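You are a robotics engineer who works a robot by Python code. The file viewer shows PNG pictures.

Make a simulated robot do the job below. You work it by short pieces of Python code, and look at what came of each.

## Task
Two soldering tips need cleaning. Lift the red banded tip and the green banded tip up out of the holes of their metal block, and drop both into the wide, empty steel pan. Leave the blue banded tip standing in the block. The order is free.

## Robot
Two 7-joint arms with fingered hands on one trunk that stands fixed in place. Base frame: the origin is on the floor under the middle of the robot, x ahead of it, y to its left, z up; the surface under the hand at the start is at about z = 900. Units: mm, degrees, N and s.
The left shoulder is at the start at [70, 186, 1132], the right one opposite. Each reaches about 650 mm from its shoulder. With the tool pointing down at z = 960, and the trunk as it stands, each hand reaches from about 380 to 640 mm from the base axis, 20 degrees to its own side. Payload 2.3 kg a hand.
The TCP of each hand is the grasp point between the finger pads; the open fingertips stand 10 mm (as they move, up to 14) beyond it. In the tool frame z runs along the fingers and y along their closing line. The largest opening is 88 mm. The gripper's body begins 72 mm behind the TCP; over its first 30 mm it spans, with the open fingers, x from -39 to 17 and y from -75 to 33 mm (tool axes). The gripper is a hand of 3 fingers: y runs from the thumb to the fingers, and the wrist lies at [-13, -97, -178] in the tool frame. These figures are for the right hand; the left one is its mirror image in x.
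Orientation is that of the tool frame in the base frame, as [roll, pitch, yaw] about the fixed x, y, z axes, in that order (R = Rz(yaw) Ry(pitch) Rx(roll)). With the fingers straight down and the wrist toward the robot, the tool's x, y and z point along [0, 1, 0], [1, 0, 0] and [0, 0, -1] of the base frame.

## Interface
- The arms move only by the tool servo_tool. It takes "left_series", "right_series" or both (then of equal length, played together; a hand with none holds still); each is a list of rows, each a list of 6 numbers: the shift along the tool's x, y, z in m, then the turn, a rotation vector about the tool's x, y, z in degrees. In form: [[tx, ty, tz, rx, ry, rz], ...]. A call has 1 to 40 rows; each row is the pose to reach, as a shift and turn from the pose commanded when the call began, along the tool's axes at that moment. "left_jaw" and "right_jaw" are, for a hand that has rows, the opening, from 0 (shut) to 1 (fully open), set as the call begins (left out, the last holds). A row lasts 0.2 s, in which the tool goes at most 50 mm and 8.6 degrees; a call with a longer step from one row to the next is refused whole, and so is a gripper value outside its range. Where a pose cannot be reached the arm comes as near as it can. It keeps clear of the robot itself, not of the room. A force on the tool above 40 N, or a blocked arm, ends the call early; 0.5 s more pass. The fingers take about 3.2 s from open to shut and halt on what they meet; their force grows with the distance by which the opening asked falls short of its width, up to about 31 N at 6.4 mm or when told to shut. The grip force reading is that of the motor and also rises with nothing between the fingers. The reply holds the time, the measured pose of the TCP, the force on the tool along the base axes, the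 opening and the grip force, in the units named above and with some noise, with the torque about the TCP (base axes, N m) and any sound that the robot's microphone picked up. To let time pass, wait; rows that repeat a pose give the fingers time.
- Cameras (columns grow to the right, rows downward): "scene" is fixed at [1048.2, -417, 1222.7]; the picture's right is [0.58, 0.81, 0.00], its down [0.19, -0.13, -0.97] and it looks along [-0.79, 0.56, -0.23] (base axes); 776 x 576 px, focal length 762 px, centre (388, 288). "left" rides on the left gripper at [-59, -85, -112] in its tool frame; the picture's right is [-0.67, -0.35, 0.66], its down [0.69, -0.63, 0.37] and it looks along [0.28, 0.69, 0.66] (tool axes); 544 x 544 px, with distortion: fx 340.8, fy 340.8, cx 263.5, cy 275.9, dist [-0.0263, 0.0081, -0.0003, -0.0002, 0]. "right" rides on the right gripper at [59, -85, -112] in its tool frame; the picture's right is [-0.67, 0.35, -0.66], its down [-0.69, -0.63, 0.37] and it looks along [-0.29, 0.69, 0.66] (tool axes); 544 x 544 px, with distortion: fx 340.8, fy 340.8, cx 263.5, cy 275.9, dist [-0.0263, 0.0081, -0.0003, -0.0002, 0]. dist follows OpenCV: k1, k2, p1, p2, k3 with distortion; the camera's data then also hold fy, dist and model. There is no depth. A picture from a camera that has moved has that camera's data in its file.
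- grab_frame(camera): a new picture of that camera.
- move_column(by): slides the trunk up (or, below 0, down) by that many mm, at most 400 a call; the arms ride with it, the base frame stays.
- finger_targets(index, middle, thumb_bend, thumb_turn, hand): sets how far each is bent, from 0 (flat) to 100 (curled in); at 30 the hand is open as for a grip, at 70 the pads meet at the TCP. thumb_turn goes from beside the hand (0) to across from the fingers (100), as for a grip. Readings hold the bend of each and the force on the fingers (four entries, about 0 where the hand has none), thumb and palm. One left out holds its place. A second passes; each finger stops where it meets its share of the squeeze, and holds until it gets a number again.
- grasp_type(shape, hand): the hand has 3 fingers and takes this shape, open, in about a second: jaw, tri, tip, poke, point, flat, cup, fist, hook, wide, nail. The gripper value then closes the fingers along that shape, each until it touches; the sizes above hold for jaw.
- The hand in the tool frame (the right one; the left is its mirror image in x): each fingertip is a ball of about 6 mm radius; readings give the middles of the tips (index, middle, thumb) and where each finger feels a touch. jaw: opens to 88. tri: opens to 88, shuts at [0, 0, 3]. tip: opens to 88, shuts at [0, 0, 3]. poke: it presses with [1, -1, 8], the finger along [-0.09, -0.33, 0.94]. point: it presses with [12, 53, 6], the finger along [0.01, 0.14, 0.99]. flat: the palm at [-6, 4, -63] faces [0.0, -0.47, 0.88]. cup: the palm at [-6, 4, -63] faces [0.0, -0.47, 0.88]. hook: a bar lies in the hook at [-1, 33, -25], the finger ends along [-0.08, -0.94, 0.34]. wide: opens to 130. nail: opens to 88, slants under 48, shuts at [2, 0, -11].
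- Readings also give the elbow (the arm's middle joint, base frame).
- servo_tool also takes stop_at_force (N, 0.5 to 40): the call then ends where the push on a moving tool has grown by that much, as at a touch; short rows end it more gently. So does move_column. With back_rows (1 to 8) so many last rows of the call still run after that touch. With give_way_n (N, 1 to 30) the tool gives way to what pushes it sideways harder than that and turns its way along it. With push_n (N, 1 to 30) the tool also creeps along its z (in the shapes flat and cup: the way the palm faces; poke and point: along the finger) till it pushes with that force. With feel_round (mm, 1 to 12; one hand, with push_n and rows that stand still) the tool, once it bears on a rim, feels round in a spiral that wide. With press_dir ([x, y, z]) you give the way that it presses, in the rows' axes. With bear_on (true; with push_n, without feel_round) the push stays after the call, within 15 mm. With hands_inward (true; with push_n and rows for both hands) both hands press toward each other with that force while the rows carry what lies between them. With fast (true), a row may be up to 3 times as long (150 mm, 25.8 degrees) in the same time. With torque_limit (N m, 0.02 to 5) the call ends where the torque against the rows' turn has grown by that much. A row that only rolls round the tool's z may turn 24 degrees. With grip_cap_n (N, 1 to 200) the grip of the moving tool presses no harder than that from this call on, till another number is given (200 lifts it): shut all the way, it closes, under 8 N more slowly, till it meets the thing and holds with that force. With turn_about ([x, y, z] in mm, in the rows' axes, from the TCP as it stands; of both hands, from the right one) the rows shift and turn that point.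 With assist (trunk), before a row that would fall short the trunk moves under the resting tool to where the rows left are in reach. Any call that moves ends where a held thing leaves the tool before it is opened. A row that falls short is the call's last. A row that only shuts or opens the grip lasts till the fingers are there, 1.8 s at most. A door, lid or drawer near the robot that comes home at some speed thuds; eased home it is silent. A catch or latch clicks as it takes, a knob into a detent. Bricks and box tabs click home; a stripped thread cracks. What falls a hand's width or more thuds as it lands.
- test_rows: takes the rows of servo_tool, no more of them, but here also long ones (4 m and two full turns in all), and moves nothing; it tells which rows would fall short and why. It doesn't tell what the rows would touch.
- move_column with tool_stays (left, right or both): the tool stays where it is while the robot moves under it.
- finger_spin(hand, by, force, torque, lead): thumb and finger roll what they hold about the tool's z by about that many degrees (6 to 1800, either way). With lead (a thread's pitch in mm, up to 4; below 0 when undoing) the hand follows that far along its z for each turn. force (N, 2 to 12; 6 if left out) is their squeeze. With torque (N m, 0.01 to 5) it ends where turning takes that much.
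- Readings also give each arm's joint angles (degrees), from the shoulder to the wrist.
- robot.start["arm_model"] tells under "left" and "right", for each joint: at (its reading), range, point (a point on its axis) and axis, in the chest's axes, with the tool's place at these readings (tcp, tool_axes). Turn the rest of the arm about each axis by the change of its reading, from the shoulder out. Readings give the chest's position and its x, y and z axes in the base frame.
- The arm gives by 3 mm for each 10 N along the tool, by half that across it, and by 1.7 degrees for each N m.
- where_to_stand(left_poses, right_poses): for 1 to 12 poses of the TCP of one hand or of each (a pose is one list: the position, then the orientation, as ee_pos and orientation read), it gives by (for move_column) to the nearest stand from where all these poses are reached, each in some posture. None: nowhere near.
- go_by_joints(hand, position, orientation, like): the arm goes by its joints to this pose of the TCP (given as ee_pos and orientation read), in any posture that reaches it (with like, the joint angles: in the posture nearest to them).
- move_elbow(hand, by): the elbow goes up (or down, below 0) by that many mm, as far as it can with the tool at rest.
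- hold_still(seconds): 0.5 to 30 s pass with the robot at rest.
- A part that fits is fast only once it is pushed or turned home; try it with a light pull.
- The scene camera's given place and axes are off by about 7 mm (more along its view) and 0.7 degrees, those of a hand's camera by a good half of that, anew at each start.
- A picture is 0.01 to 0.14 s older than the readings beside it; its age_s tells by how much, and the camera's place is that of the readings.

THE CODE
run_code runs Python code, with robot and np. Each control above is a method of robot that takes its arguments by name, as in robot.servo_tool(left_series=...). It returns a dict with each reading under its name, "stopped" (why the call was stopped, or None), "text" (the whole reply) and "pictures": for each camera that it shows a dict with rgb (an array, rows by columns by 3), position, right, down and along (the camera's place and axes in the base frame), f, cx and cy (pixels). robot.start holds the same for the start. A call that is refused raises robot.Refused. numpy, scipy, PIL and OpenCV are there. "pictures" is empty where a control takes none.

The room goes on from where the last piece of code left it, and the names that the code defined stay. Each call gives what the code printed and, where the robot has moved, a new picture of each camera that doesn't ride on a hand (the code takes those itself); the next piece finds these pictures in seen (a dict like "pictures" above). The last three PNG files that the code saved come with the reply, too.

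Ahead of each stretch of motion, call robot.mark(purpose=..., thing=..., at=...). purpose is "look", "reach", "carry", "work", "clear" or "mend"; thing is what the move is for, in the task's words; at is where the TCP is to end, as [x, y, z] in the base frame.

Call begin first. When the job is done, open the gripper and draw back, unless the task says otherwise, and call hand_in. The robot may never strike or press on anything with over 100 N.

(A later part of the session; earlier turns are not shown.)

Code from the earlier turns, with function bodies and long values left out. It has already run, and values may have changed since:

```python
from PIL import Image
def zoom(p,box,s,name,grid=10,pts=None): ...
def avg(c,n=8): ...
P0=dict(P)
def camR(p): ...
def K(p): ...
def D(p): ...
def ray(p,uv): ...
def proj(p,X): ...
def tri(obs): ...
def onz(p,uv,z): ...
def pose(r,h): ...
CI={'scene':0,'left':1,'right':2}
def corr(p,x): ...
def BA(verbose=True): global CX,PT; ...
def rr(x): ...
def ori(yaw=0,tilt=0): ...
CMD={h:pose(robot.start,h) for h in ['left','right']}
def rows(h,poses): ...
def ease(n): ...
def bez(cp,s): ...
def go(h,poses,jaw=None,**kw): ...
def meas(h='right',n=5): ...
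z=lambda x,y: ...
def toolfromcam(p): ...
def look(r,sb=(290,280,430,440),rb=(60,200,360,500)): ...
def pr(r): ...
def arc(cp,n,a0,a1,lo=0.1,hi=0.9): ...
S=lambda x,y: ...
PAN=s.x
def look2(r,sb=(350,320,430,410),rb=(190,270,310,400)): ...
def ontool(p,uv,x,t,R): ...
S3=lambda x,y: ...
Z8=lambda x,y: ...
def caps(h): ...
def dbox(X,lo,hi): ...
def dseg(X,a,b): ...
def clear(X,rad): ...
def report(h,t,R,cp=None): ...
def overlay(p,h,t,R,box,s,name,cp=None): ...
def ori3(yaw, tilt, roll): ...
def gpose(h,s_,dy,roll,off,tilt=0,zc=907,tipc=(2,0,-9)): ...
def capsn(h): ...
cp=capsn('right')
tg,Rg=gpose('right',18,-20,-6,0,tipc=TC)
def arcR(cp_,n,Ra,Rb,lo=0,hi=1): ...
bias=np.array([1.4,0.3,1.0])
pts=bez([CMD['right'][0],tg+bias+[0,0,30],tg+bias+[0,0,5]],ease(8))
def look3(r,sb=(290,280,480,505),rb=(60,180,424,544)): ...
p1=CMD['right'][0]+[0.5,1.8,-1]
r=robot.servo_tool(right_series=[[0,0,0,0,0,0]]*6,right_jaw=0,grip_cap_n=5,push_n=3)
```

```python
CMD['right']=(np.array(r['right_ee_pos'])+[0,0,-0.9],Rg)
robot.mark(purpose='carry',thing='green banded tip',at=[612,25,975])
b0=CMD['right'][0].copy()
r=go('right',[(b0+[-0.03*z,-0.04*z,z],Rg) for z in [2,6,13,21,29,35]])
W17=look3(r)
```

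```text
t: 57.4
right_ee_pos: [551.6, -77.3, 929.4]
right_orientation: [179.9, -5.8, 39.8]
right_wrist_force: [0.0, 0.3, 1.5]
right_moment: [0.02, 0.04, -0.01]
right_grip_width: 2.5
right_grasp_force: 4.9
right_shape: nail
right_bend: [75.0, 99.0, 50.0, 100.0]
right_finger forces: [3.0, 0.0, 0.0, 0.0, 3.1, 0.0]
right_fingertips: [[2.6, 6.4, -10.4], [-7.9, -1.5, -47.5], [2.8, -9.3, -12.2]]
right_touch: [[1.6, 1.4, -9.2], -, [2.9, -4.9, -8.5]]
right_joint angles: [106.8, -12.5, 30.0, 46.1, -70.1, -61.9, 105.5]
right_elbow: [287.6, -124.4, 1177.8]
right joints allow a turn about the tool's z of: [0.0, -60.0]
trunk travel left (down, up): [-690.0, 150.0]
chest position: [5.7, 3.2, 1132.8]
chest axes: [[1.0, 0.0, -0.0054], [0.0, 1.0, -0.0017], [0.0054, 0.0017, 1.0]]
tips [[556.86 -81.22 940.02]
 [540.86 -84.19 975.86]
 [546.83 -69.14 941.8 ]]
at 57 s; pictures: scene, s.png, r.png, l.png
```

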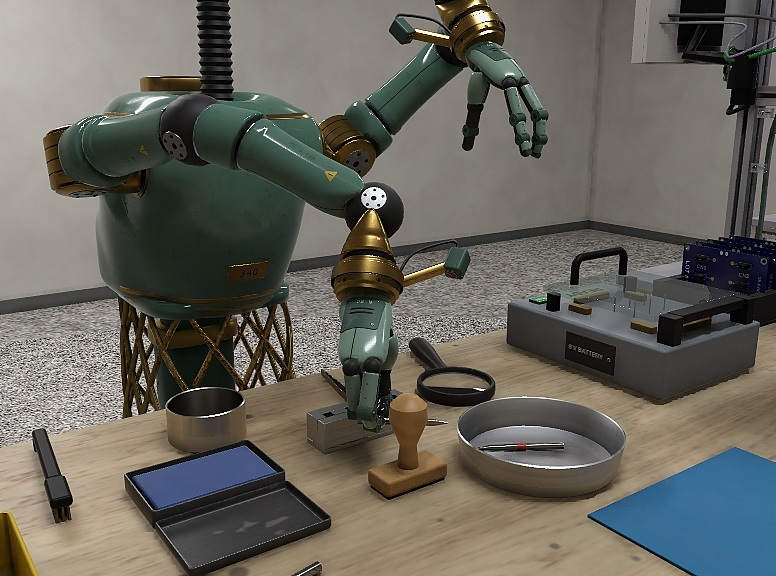

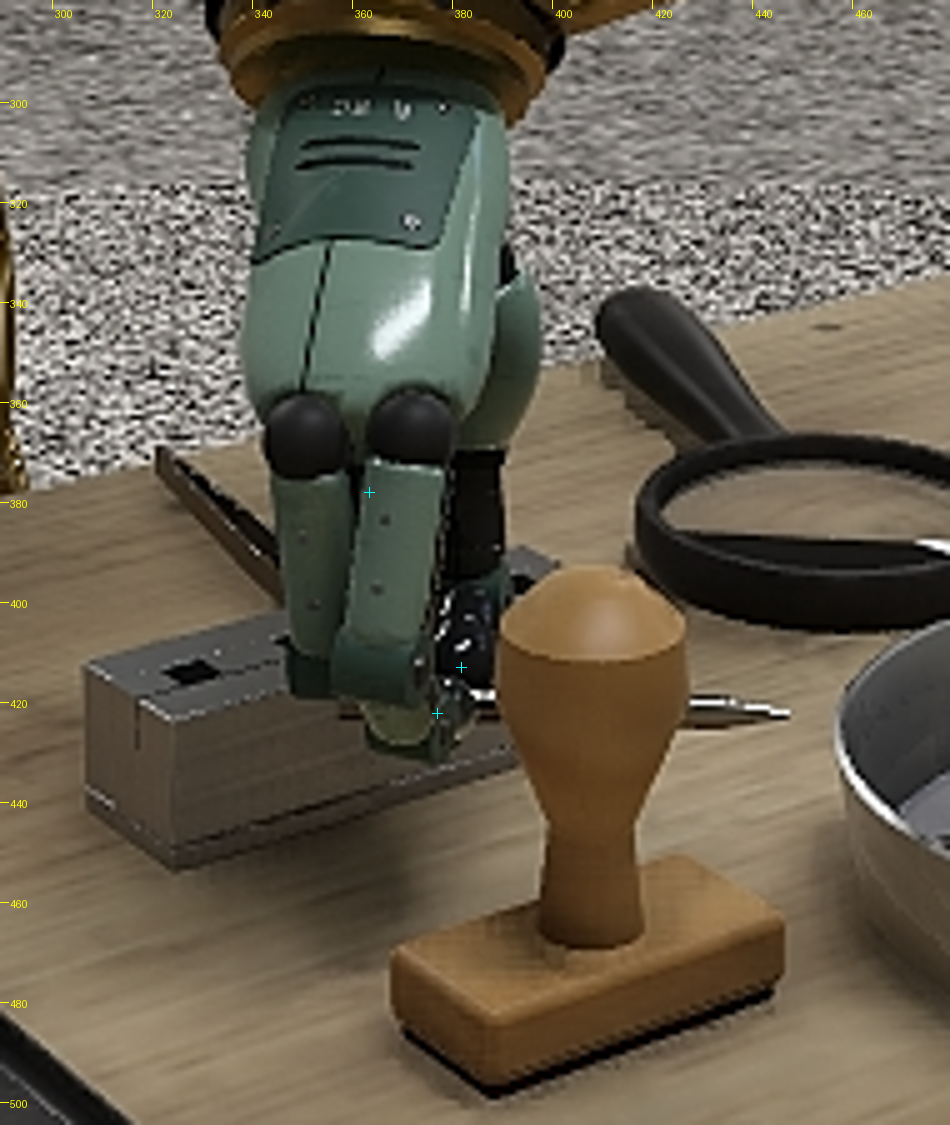

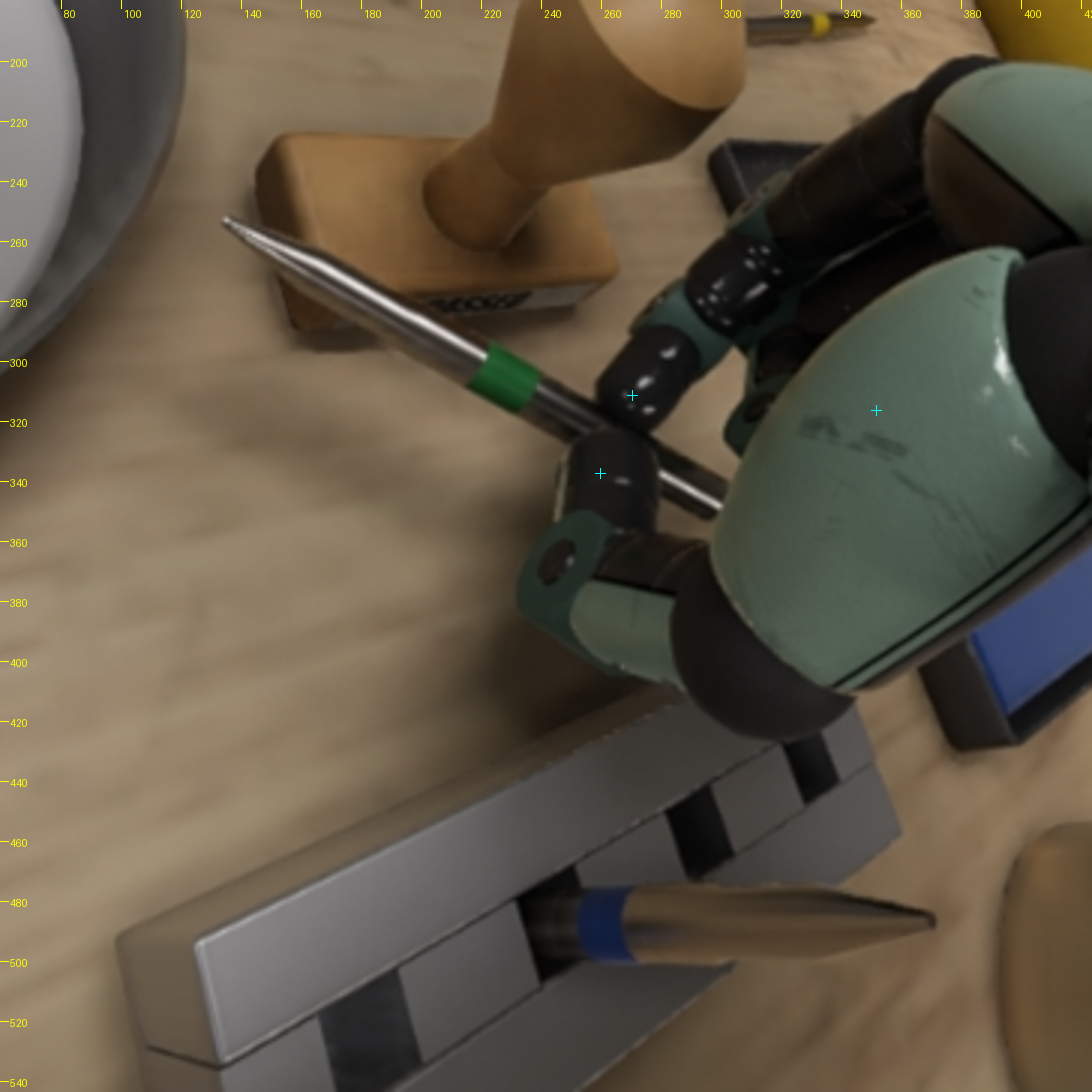

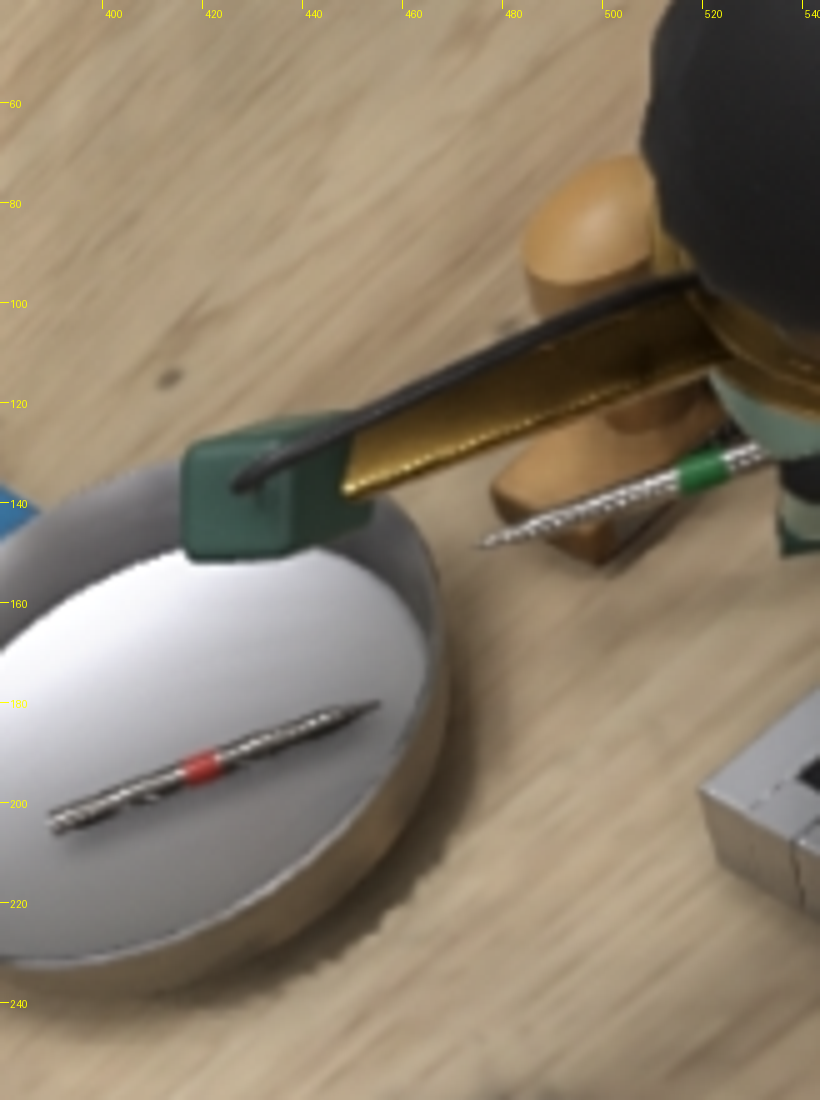

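```python
t,R=pose(r,'right')
Pp,e=tri([(W17['scene'],(290+790/5-.5,280+714/5-.5)),(W17['right'],(60+222/3-.5,180+219/3-.5)),(W17['left'],(380+474/5-.5,40+547/5-.5))])
pin=np.array([2.4,-1.8,-8.8]); pt=R.T@(Pp-t); dr=(pt-pin)/np.linalg.norm(pt-pin); bt=pt-80*dr; print(Pp,e,pt,bt)
print('red',onz(W17['scene'],(479,448),905.8),onz(W17['scene'],(563.5,445.3),905.8))
rod=np.linspace(bt,pt,20)
cpr=(np.r_[cp[0],rod],np.r_[cp[1],np.full(20,3.3)],cp[2]+['rod']*20)
sh=np.array([71.7,-185,1133.5])
for yaw,tilt,roll in [(-20,25,-20),(-15,25,-20),(-10,25,-15),(-10,25,-20),(0,25,-15),(0,20,-15),(10,25,-12),(-20,20,-25)]:
    Rd=ori3(yaw,tilt,roll); td=np.array([PAN[0]-4,PAN[1]-2,932])-Rd@(pt+bt)/2
    w=td+Rd@[-13,-97,-178]
    print(yaw,tilt,roll,td.round(),'ends',(td+Rd@pt).round(),(td+Rd@bt).round(),'reach',np.linalg.norm(w-sh).round(),report('right',td,Rd,cpr))
print(np.linalg.norm(t+R@[-13,-97,-178]-sh))
```

```text
[588.13 -28.21 937.67] [array([ 0.8, -0. ]), array([-2. ,  1.3]), array([ 1. , -1.1])] [ 60.02 -14.33  -2.24] [-17.68   2.57 -11.08]
red [592.14   4.71 905.8 ] [631.93  70.28 905.8 ]
-20 25 -20 [629.  16. 921.] ends [636.  75. 938.] [620.  -2. 926.] reach 450.0 {'blue': (27.3, 'cuff'), 'block': (37.5, 'cuff'), 'sbase': (45.0, 'rod'), 'knob': (38.5, 'palm'), 'pan': (10.0, 'tmeta')}
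-15 25 -20 [631.  16. 921.] ends [632.  76. 938.] [623.  -3. 926.] reach 445.0 {'blue': (19.5, 'cuff'), 'block': (35.6, 'cuff'), 'sbase': (45.1, 'rod'), 'knob': (37.1, 'palm'), 'pan': (9.9, 'tmeta')}
-10 25 -15 [633.  16. 923.] ends [629.  76. 935.] [627.  -4. 929.] reach 445.0 {'blue': (19.9, 'cuff'), 'block': (40.8, 'cuff'), 'sbase': (46.2, 'rod'), 'knob': (41.9, 'palm'), 'pan': (11.8, 'tmeta')}
-10 25 -20 [633.  17. 921.] ends [629.  76. 938.] [627.  -3. 926.] reach 442.0 {'blue': (11.7, 'cuff'), 'block': (35.2, 'cuff'), 'sbase': (45.8, 'rod'), 'knob': (35.1, 'palm'), 'pan': (9.8, 'tmeta')}
0 25 -15 [636.  17. 923.] ends [622.  76. 935.] [634.  -3. 929.] reach 442.0 {'blue': (11.5, 'cuff'), 'block': (42.4, 'cuff'), 'sbase': (49.0, 'rod'), 'knob': (35.7, 'palm'), 'pan': (11.7, 'tmeta')}
0 20 -15 [636.  17. 922.] ends [621.  76. 935.] [634.  -3. 929.] reach 448.0 {'blue': (19.5, 'cuff'), 'block': (51.7, 'cuff'), 'sbase': (49.3, 'rod'), 'knob': (35.7, 'palm'), 'pan': (15.9, 'tmeta')}
10 25 -12 [639.  18. 924.] ends [615.  74. 933.] [640.  -2. 931.] reach 446.0 {'blue': (11.7, 'wrist'), 'block': (48.9, 'cuff'), 'sbase': (53.9, 'rod'), 'knob': (31.4, 'palm'), 'pan': (12.8, 'tmeta')}
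-20 20 -25 [629.  17. 919.] ends [635.  74. 942.] [621.  -2. 922.] reach 446.0 {'blue': (19.3, 'cuff'), 'block': (37.0, 'cuff'), 'sbase': (43.9, 'mmid'), 'knob': (30.9, 'palm'), 'pan': (11.6, 'tmeta')}
427.09260298342656
at 57 s; pictures: none, as the robot has not moved
```

```python
Rd=ori3(-18,25,-20); td=np.array([613,32,941])-Rd@(pt+bt)/2
print(td,'ends',(td+Rd@pt).round(),(td+Rd@bt).round(),np.linalg.norm(td+Rd@[-13,-97,-178]-sh),report('right',td,Rd,cpr))
c0=CMD['right'][0]
ps=arcR([c0,c0+[0,0,60],c0+[2,10,85],td+[-10,-15,75],td+[0,0,45],td],20,Rg,Rd,0.3,0.85)
for p,Rr in ps: print(p.round(),np.linalg.norm(p+Rr@[-13,-97,-178]-sh).round(),{k:v[0] for k,v in report('right',p-bias,Rr,cpr).items()})
tr=robot.test_rows(right_series=rows('right',ps))['text'];print(tr)
```

```text
[614.98  11.72 930.42] ends [620.  71. 947.] [606.  -7. 935.] 430.8062766220366 {'blue': (19.1, 'cuff'), 'block': (44.5, 'cuff'), 'sbase': (42.8, 'rod'), 'knob': (36.9, 'mprox'), 'pan': (6.4, 'tprox')}
[553. -76. 930.] 428.0 {'blue': 11.3, 'block': 15.5, 'sbase': 21.0, 'knob': 8.6, 'pan': 6.3}
[553. -76. 936.] 428.0 {'blue': 11.3, 'block': 20.3, 'sbase': 26.5, 'knob': 8.8, 'pan': 11.1}
[553. -75. 945.] 428.0 {'blue': 13.4, 'block': 28.0, 'sbase': 34.9, 'knob': 9.0, 'pan': 19.1}
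[554. -74. 956.] 429.0 {'blue': 18.0, 'block': 37.9, 'sbase': 45.1, 'knob': 9.2, 'pan': 29.2}
[555. -72. 967.] 431.0 {'blue': 21.1, 'block': 48.2, 'sbase': 56.0, 'knob': 10.6, 'pan': 39.8}
[557. -68. 977.] 435.0 {'blue': 26.2, 'block': 58.4, 'sbase': 66.3, 'knob': 15.3, 'pan': 50.1}
[561. -62. 986.] 438.0 {'blue': 33.9, 'block': 67.8, 'sbase': 74.8, 'knob': 18.7, 'pan': 59.2}
[566. -54. 992.] 440.0 {'blue': 42.3, 'block': 74.9, 'sbase': 80.5, 'knob': 22.9, 'pan': 66.2}
[573. -45. 995.] 439.0 {'blue': 50.9, 'block': 78.7, 'sbase': 83.9, 'knob': 28.0, 'pan': 70.0}
[581. -34. 996.] 438.0 {'blue': 59.4, 'block': 79.8, 'sbase': 84.3, 'knob': 34.2, 'pan': 69.0}
[590. -23. 993.] 436.0 {'blue': 67.5, 'block': 79.0, 'sbase': 80.5, 'knob': 37.8, 'pan': 63.7}
[597. -12. 988.] 433.0 {'blue': 73.3, 'block': 77.1, 'sbase': 76.0, 'knob': 39.7, 'pan': 57.4}
[604.  -4. 980.] 430.0 {'blue': 65.5, 'block': 74.4, 'sbase': 70.8, 'knob': 41.7, 'pan': 48.8}
[608.   3. 971.] 428.0 {'blue': 52.8, 'block': 71.2, 'sbase': 64.8, 'knob': 42.2, 'pan': 38.5}
[612.   7. 962.] 426.0 {'blue': 40.8, 'block': 67.7, 'sbase': 58.7, 'knob': 42.7, 'pan': 28.3}
[614.  10. 952.] 426.0 {'blue': 30.8, 'block': 60.7, 'sbase': 52.9, 'knob': 42.1, 'pan': 19.3}
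[615.  11. 944.] 427.0 {'blue': 24.4, 'block': 55.6, 'sbase': 48.1, 'knob': 40.2, 'pan': 12.6}
[615.  12. 937.] 429.0 {'blue': 21.0, 'block': 49.5, 'sbase': 44.7, 'knob': 38.2, 'pan': 8.5}
[615.  12. 932.] 430.0 {'blue': 18.9, 'block': 45.0, 'sbase': 42.7, 'knob': 36.7, 'pan': 5.7}
[615.  12. 930.] 431.0 {'blue': 18.1, 'block': 43.4, 'sbase': 42.1, 'knob': 36.1, 'pan': 4.7}
every row is in reach
right fingertips at the last pose, as now bent (base frame): [[614.0, 9.0, 943.0], [586.0, -3.0, 968.0], [600.0, 15.0, 938.0]]
at 57 s; pictures: scene
```

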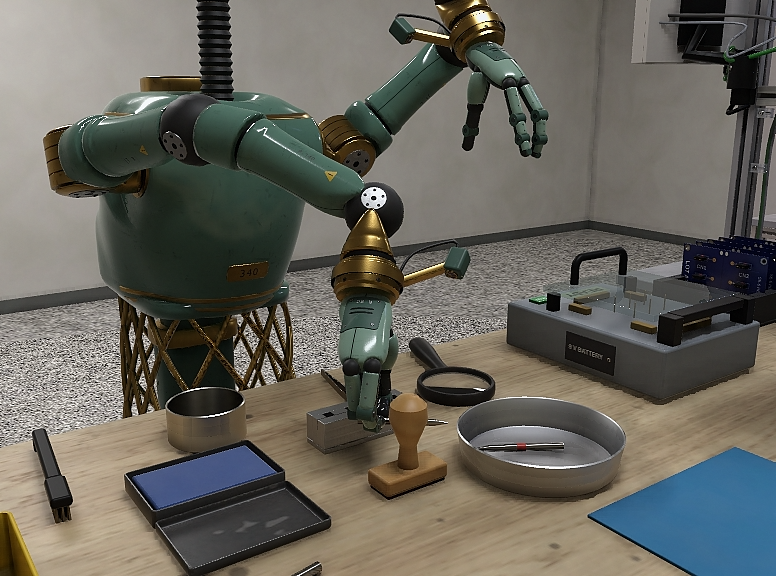

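```python
td=td+[4,4,5]
ps=arcR([c0,c0+[0,0,60],c0+[2,10,85],td+[-10,-15,70],td+[0,0,42],td],20,Rg,Rd,0.24,0.8)
mins=[min(v[0] for v in report('right',p-bias,Rr,cpr).values()) for p,Rr in ps];print(mins)
tr=robot.test_rows(right_series=rows('right',ps))['text'];print(tr)
if 'every row' in tr and min(mins[1:])>7:
    robot.mark(purpose='carry',thing='green banded tip',at=[float(x) for x in td])
    r=go('right',ps)
    W18=look3(r,sb=(350,300,640,510),rb=(0,150,364,514))
```

```text
[6.3, 8.8, 9.0, 9.1, 10.5, 15.2, 19.0, 24.1, 30.1, 37.5, 38.6, 41.3, 45.3, 39.7, 31.4, 24.3, 18.9, 15.0, 12.4, 11.4]
every row is in reach
right fingertips at the last pose, as now bent (base frame): [[618.0, 14.0, 948.0], [590.0, 1.0, 973.0], [604.0, 19.0, 943.0]]
t: 62.3
right_ee_pos: [616.5, 15.4, 937.6]
right_orientation: [155.2, -20.0, 71.6]
right_wrist_force: [0.5, -0.2, -0.1]
right_moment: [0.04, 0.0, 0.0]
right_grip_width: 2.5
right_grasp_force: 4.7
right_shape: nail
right_bend: [75.0, 99.0, 50.0, 100.0]
right_finger forces: [2.9, 0.1, 0.0, 0.1, 3.0, 0.0]
right_fingertips: [[2.6, 6.4, -10.4], [-7.9, -1.5, -47.5], [2.8, -9.3, -12.2]]
right_touch: [[2.0, 2.0, -10.0], -, [3.2, -4.5, -9.4]]
right_joint angles: [95.6, -18.9, 30.8, 39.9, -115.9, -42.0, 128.1]
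right_elbow: [282.5, -102.8, 1135.9]
right joints allow a turn about the tool's z of: [10.0, -40.0]
trunk travel left (down, up): [-690.0, 150.0]
chest position: [5.4, 1.9, 1132.8]
chest axes: [[1.0, 0.0, -0.0054], [0.0, 1.0, -0.0022], [0.0054, 0.0022, 1.0]]
tips [[617.34  13.33 949.88]
 [589.37   1.29 974.83]
 [603.69  19.85 945.3 ]]
at 62 s; pictures: scene, s.png, r.png, l.png
```

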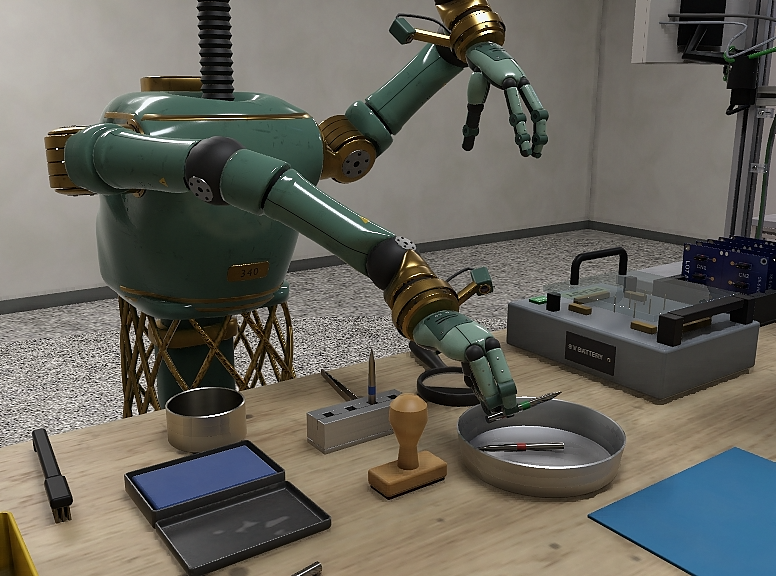

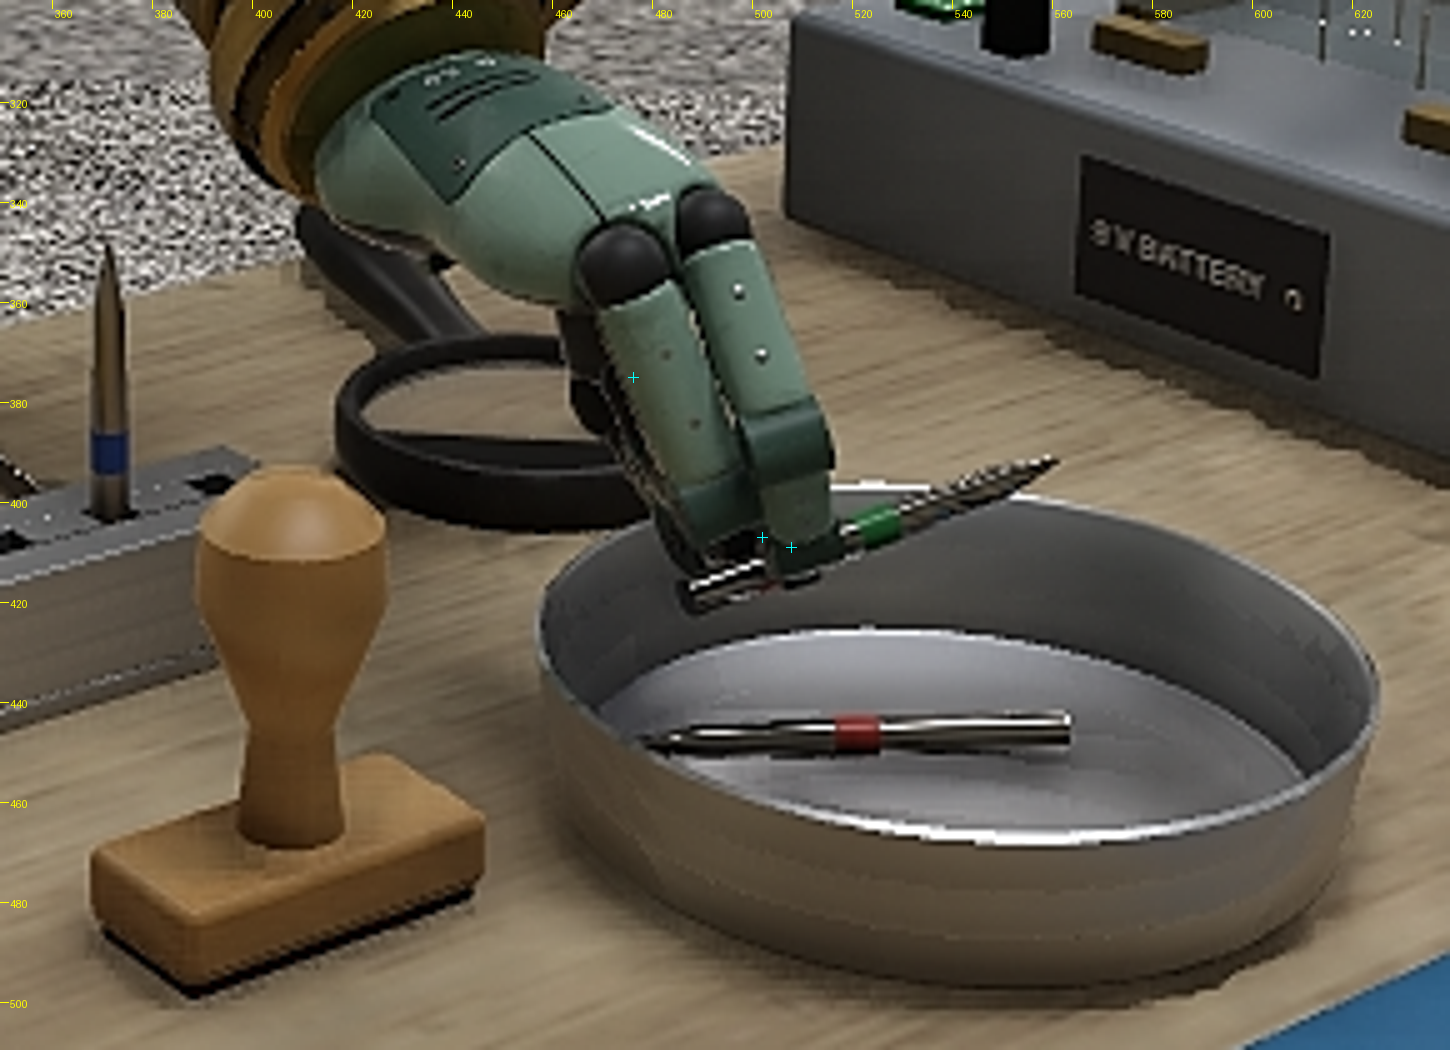

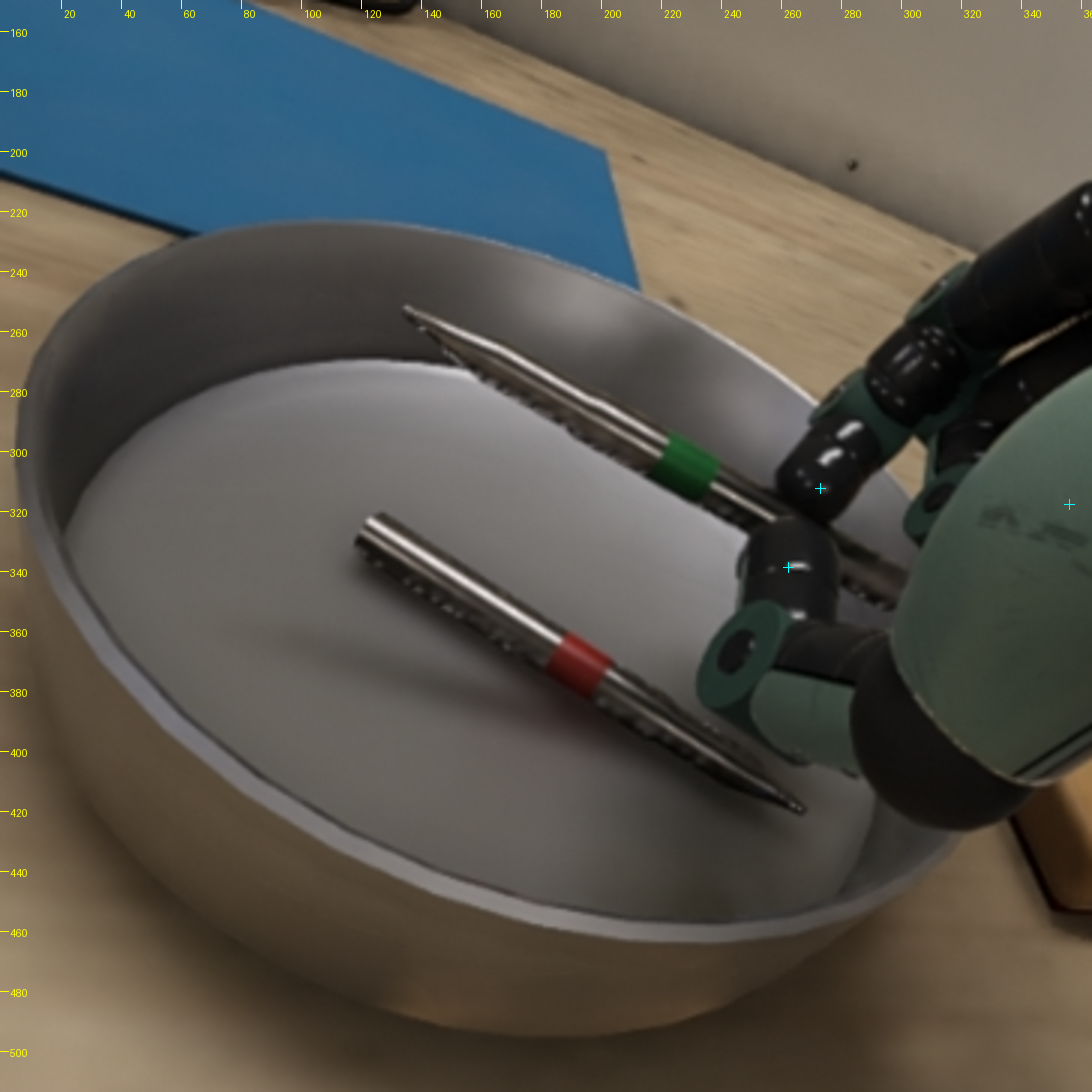

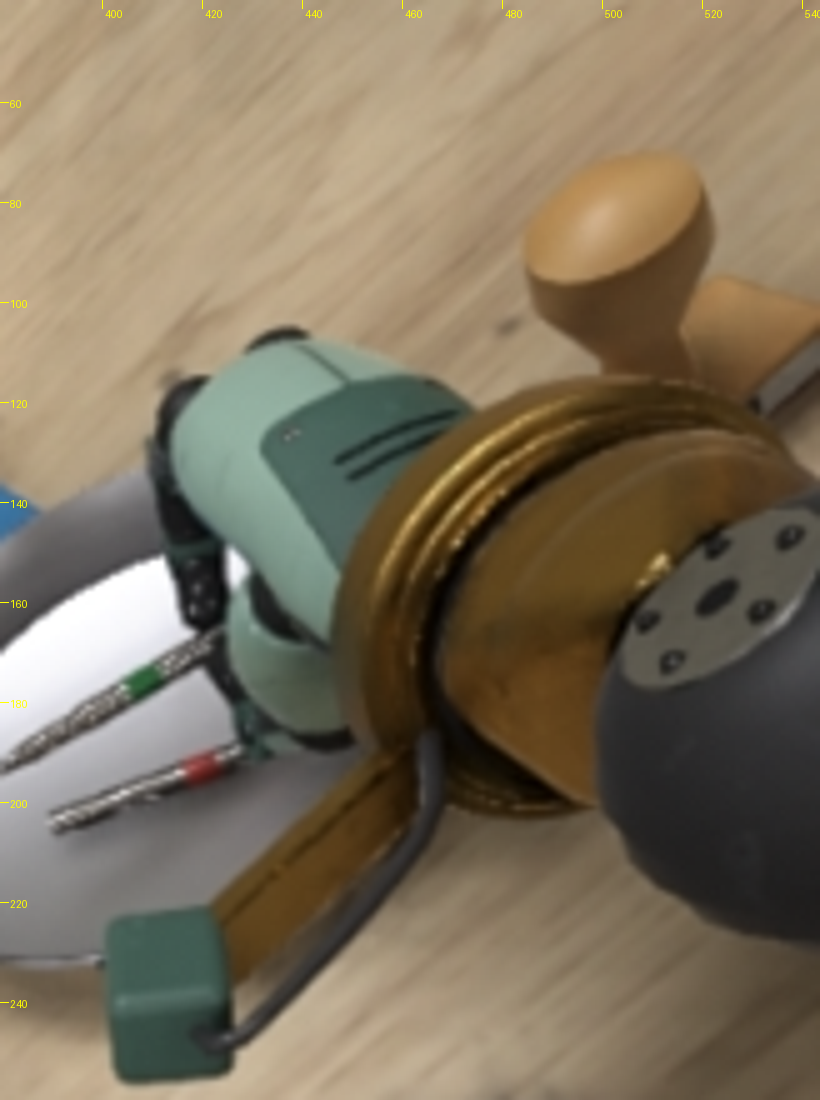

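```python
robot.mark(purpose='clear',thing='green banded tip',at=[float(x) for x in td])
r=go('right',[CMD['right']]*2,jaw=0.22)
W19=look3(r,sb=(350,300,640,510),rb=(0,150,364,514))
```

```text
t: 63.8
right_ee_pos: [616.2, 15.4, 937.7]
right_orientation: [155.3, -19.9, 71.8]
right_wrist_force: [-0.6, 0.3, -1.1]
right_mean force: [-0.06, 0.08, -0.15]
right_moment: [0.01, 0.0, 0.02]
right_grip_width: 19.4
right_grasp_force: 0.1
right_shape: nail
right_bend: [71.0, 93.0, 50.0, 100.0]
right_finger forces: [0.1, 0.0, 0.1, 0.0, 0.0, 0.0]
right_fingertips: [[2.3, 16.5, -10.3], [-8.3, -2.8, -39.6], [2.8, -15.4, -11.8]]
right_joint angles: [95.8, -18.8, 30.9, 40.1, -115.9, -42.1, 128.1]
right_elbow: [282.5, -102.8, 1135.9]
right joints allow a turn about the tool's z of: [10.0, -40.0]
trunk travel left (down, up): [-690.0, 150.0]
chest position: [5.3, 1.8, 1132.8]
chest axes: [[1.0, 0.0, -0.0054], [0.0, 1.0, -0.0021], [0.0054, 0.0021, 1.0]]
tips [[625.3    8.86 953.76]
 [591.93   2.69 967.6 ]
 [598.59  22.43 942.68]]
at 64 s; pictures: scene, s.png, r.png, l.png
```

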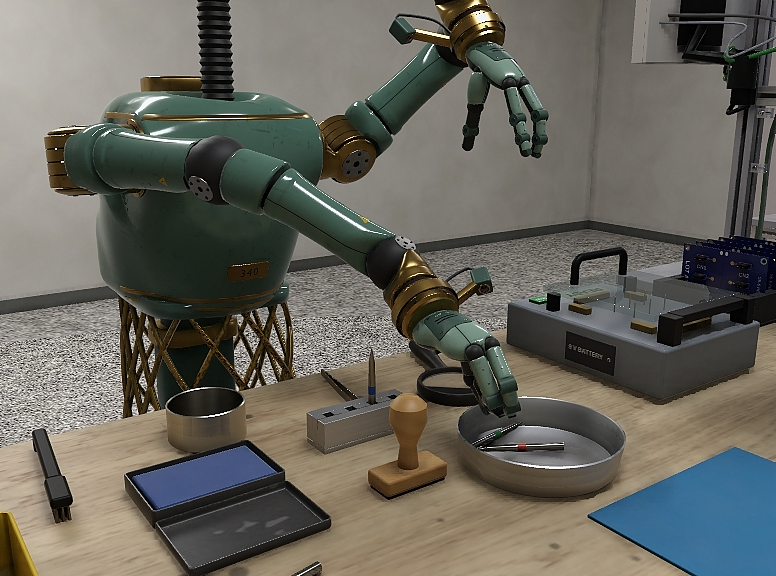

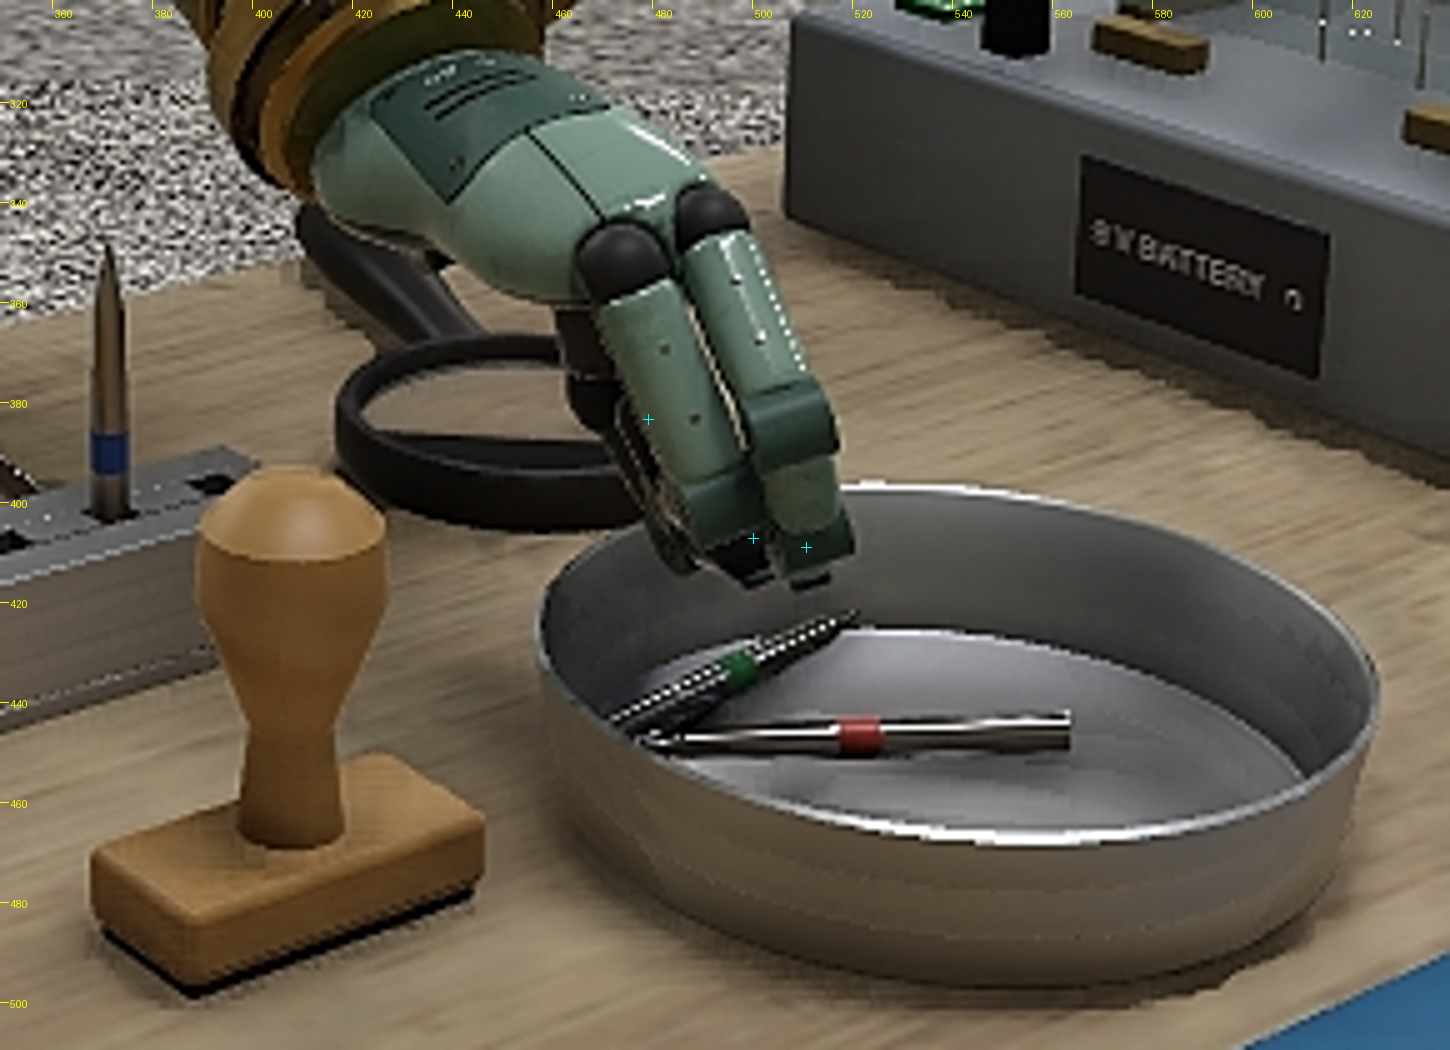

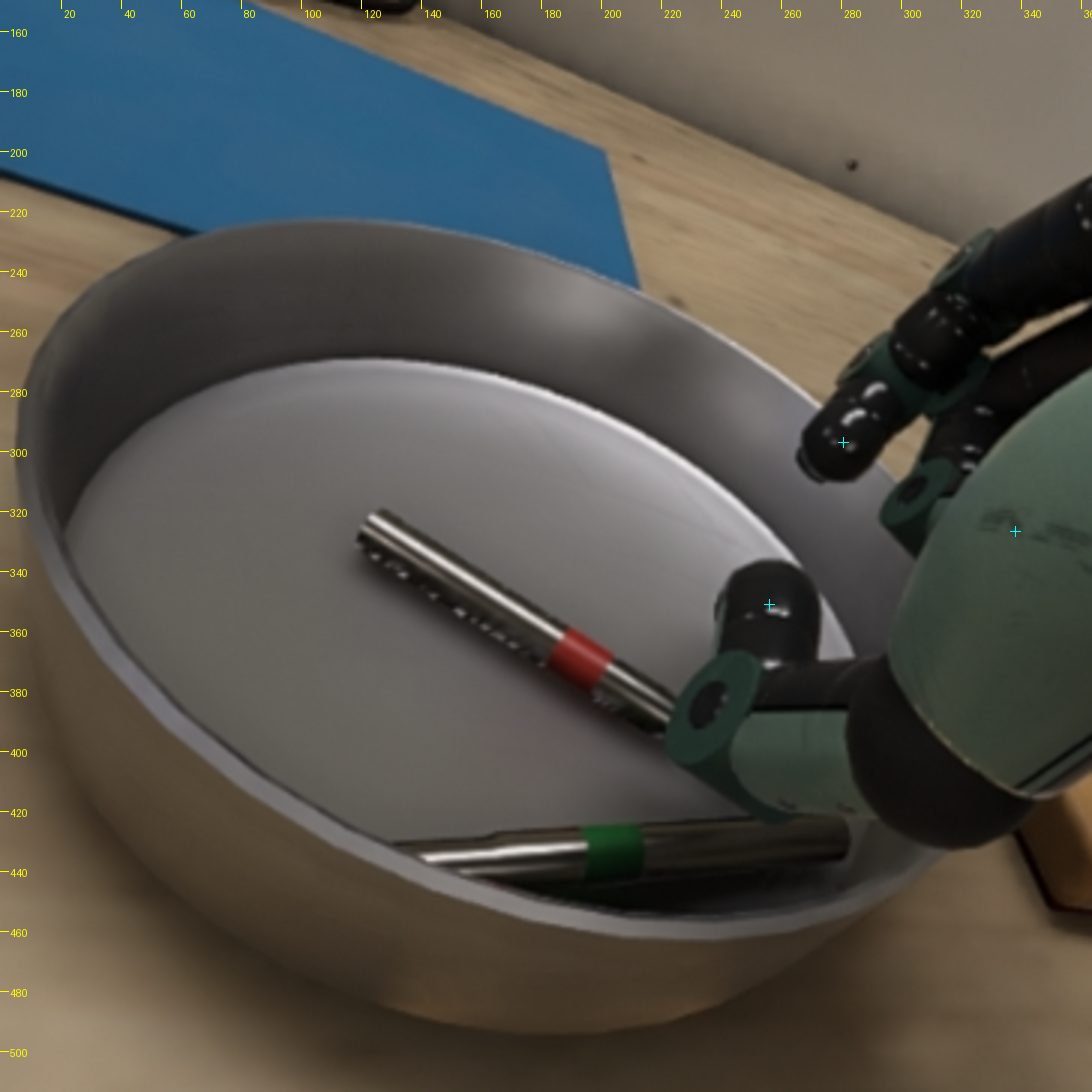

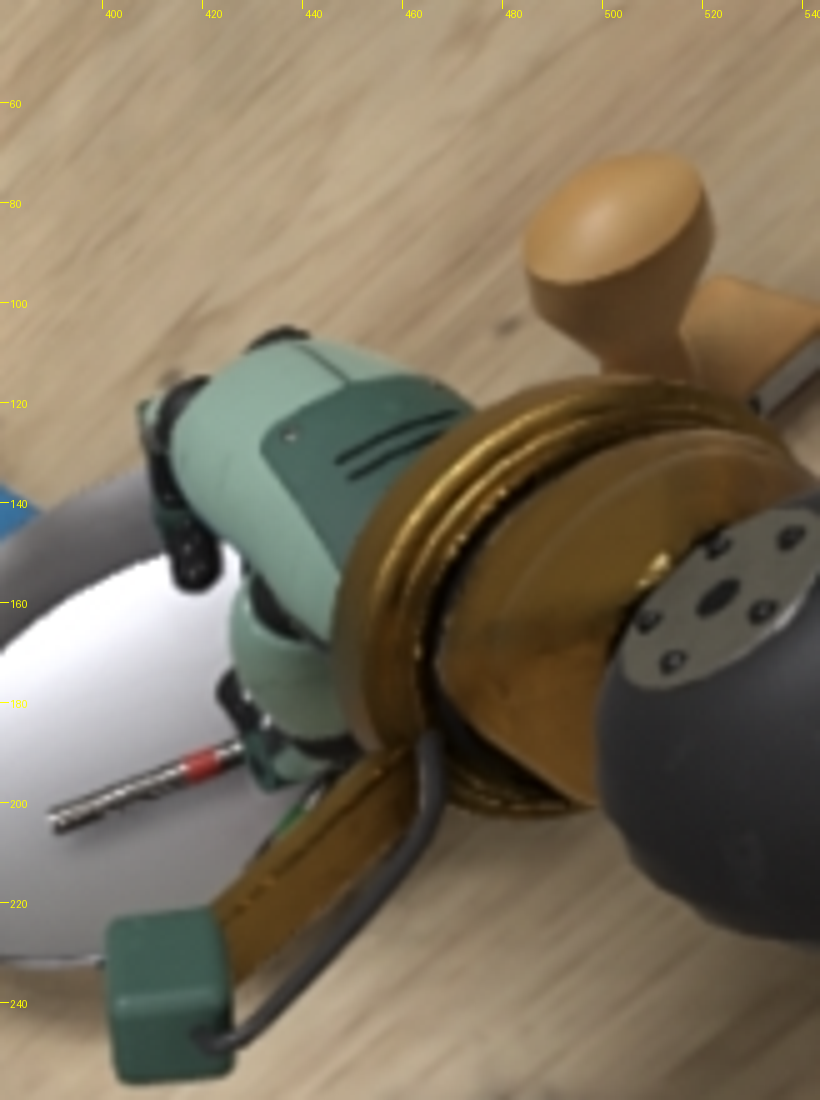

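```python
home=np.array([470,-120,1105.])
ps=arcR([td,td+[0,0,85],td+[-50,-40,155],home],14,Rd,ori(),0.25,1)
mins=[min(v[0] for v in report('right',p-bias,Rr,cp).values()) for p,Rr in ps];print(mins)
tr=robot.test_rows(right_series=rows('right',ps))['text'];print(tr)
if 'every row' in tr and min(mins)>10:
    robot.mark(purpose='clear',thing='green banded tip',at=[float(x) for x in home])
    r=go('right',ps,jaw=1)
    HF={c:avg(c,4) for c in ['scene','right','left']}
    zoom(HF['scene'],(290,320,640,510),3,'s.png',grid=20)
    zoom(HF['left'],(330,60,544,260),5,'l.png',grid=20)
    Image.fromarray(np.clip(np.abs(HF['scene']['rgb'].astype(int)-P0['scene']['rgb'].astype(int))*3,0,255).astype(np.uint8)).save('diff.png')
```

```text
[13.8, 20.2, 32.0, 48.6, 68.1, 79.8, 81.4, 85.9, 96.2, 108.2, 121.4, 132.4, 139.1, 141.8]
every row is in reach
right fingertips at the last pose, as now bent (base frame): [[484.0, -119.0, 1115.0], [465.0, -129.0, 1145.0], [452.0, -119.0, 1117.0]]
t: 67.7
right_ee_pos: [467.2, -121.7, 1104.8]
right_orientation: [179.8, 0.0, 89.8]
right_wrist_force: [-0.2, -0.5, 0.0]
right_moment: [0.01, 0.01, 0.0]
right_grip_width: 84.4
right_grasp_force: 0.0
right_shape: nail
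right_bend: [32.0, 93.0, 30.0, 97.0]
right_finger forces: [0.0, 0.0, 0.0, 0.1, 0.0, 0.0]
right_fingertips: [[1.7, 45.8, 3.7], [-8.3, -2.8, -39.6], [0.3, -50.5, 1.9]]
right_joint angles: [146.2, 26.0, 47.5, 93.5, -72.3, -56.4, 56.0]
right_elbow: [204.3, -268.9, 1299.6]
right joints allow a turn about the tool's z of: [80.0, -90.0]
trunk travel left (down, up): [-690.0, 150.0]
chest position: [5.4, 0.8, 1131.1]
chest axes: [[1.0, 0.0, -0.0046], [0.0, 1.0, -0.0006], [0.0046, 0.0006, 1.0]]
at 68 s; pictures: scene, s.png, l.png, diff.png
```

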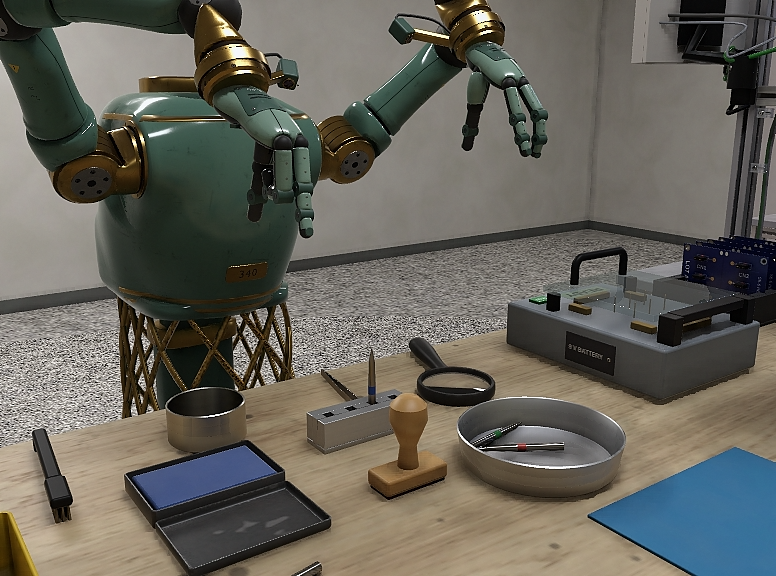

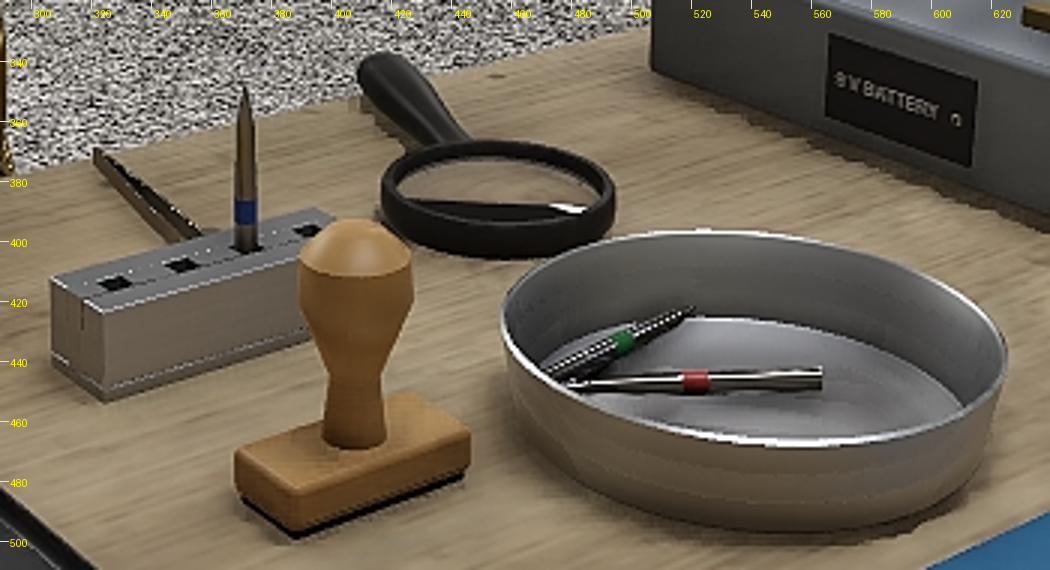

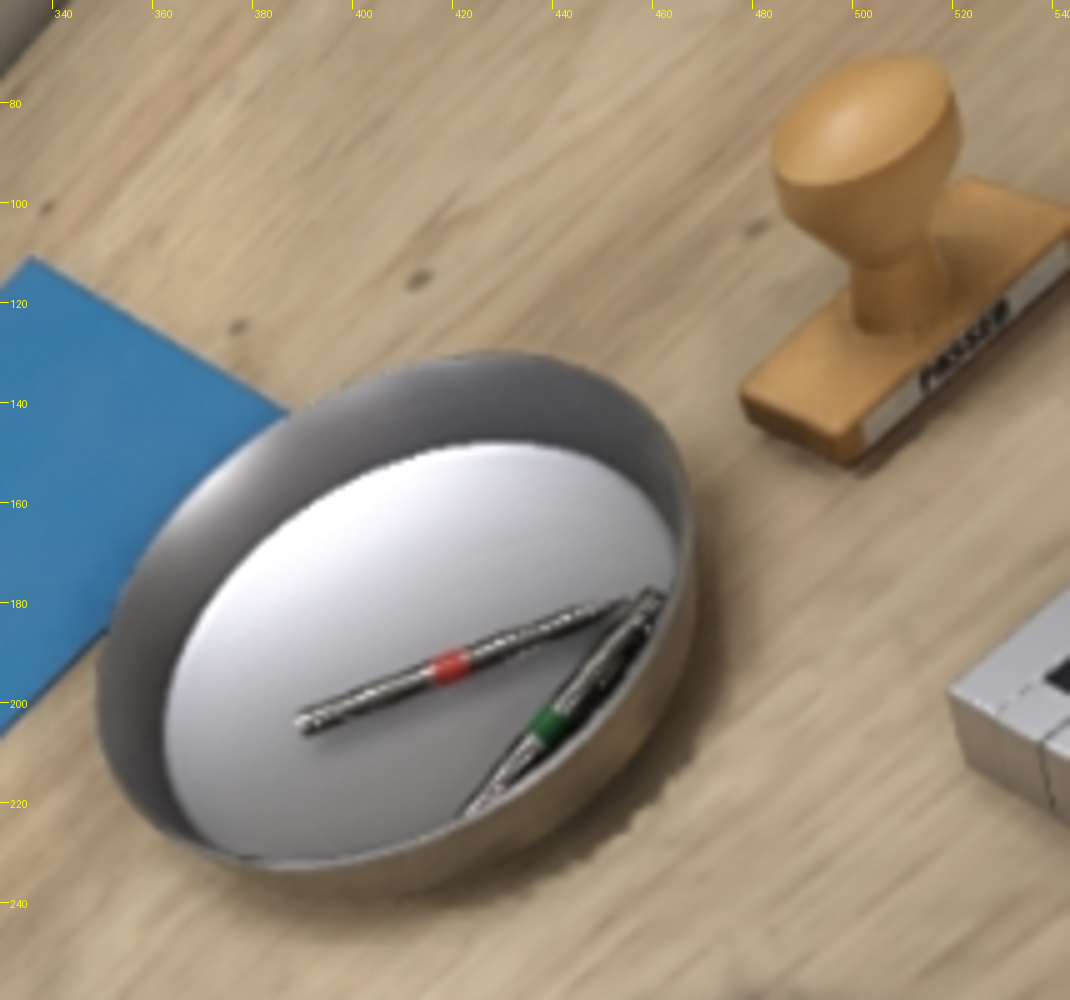

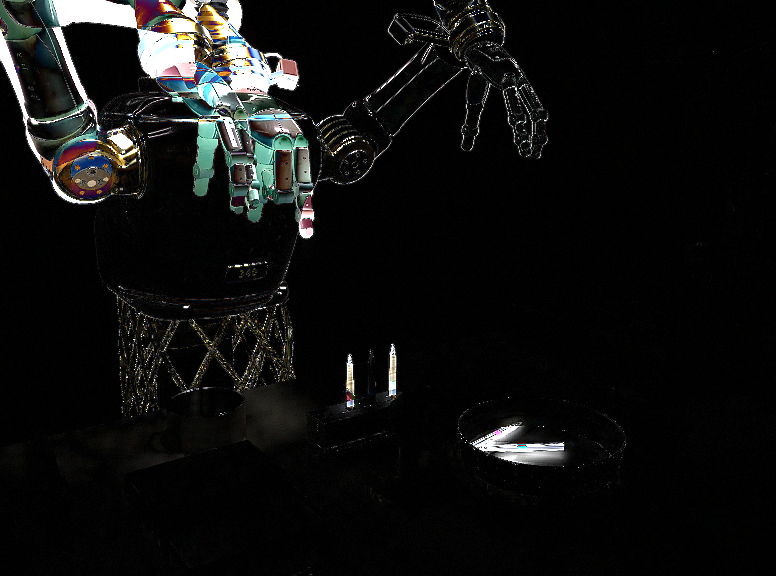

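Request:
hand_in()

```text
Handed in.
```

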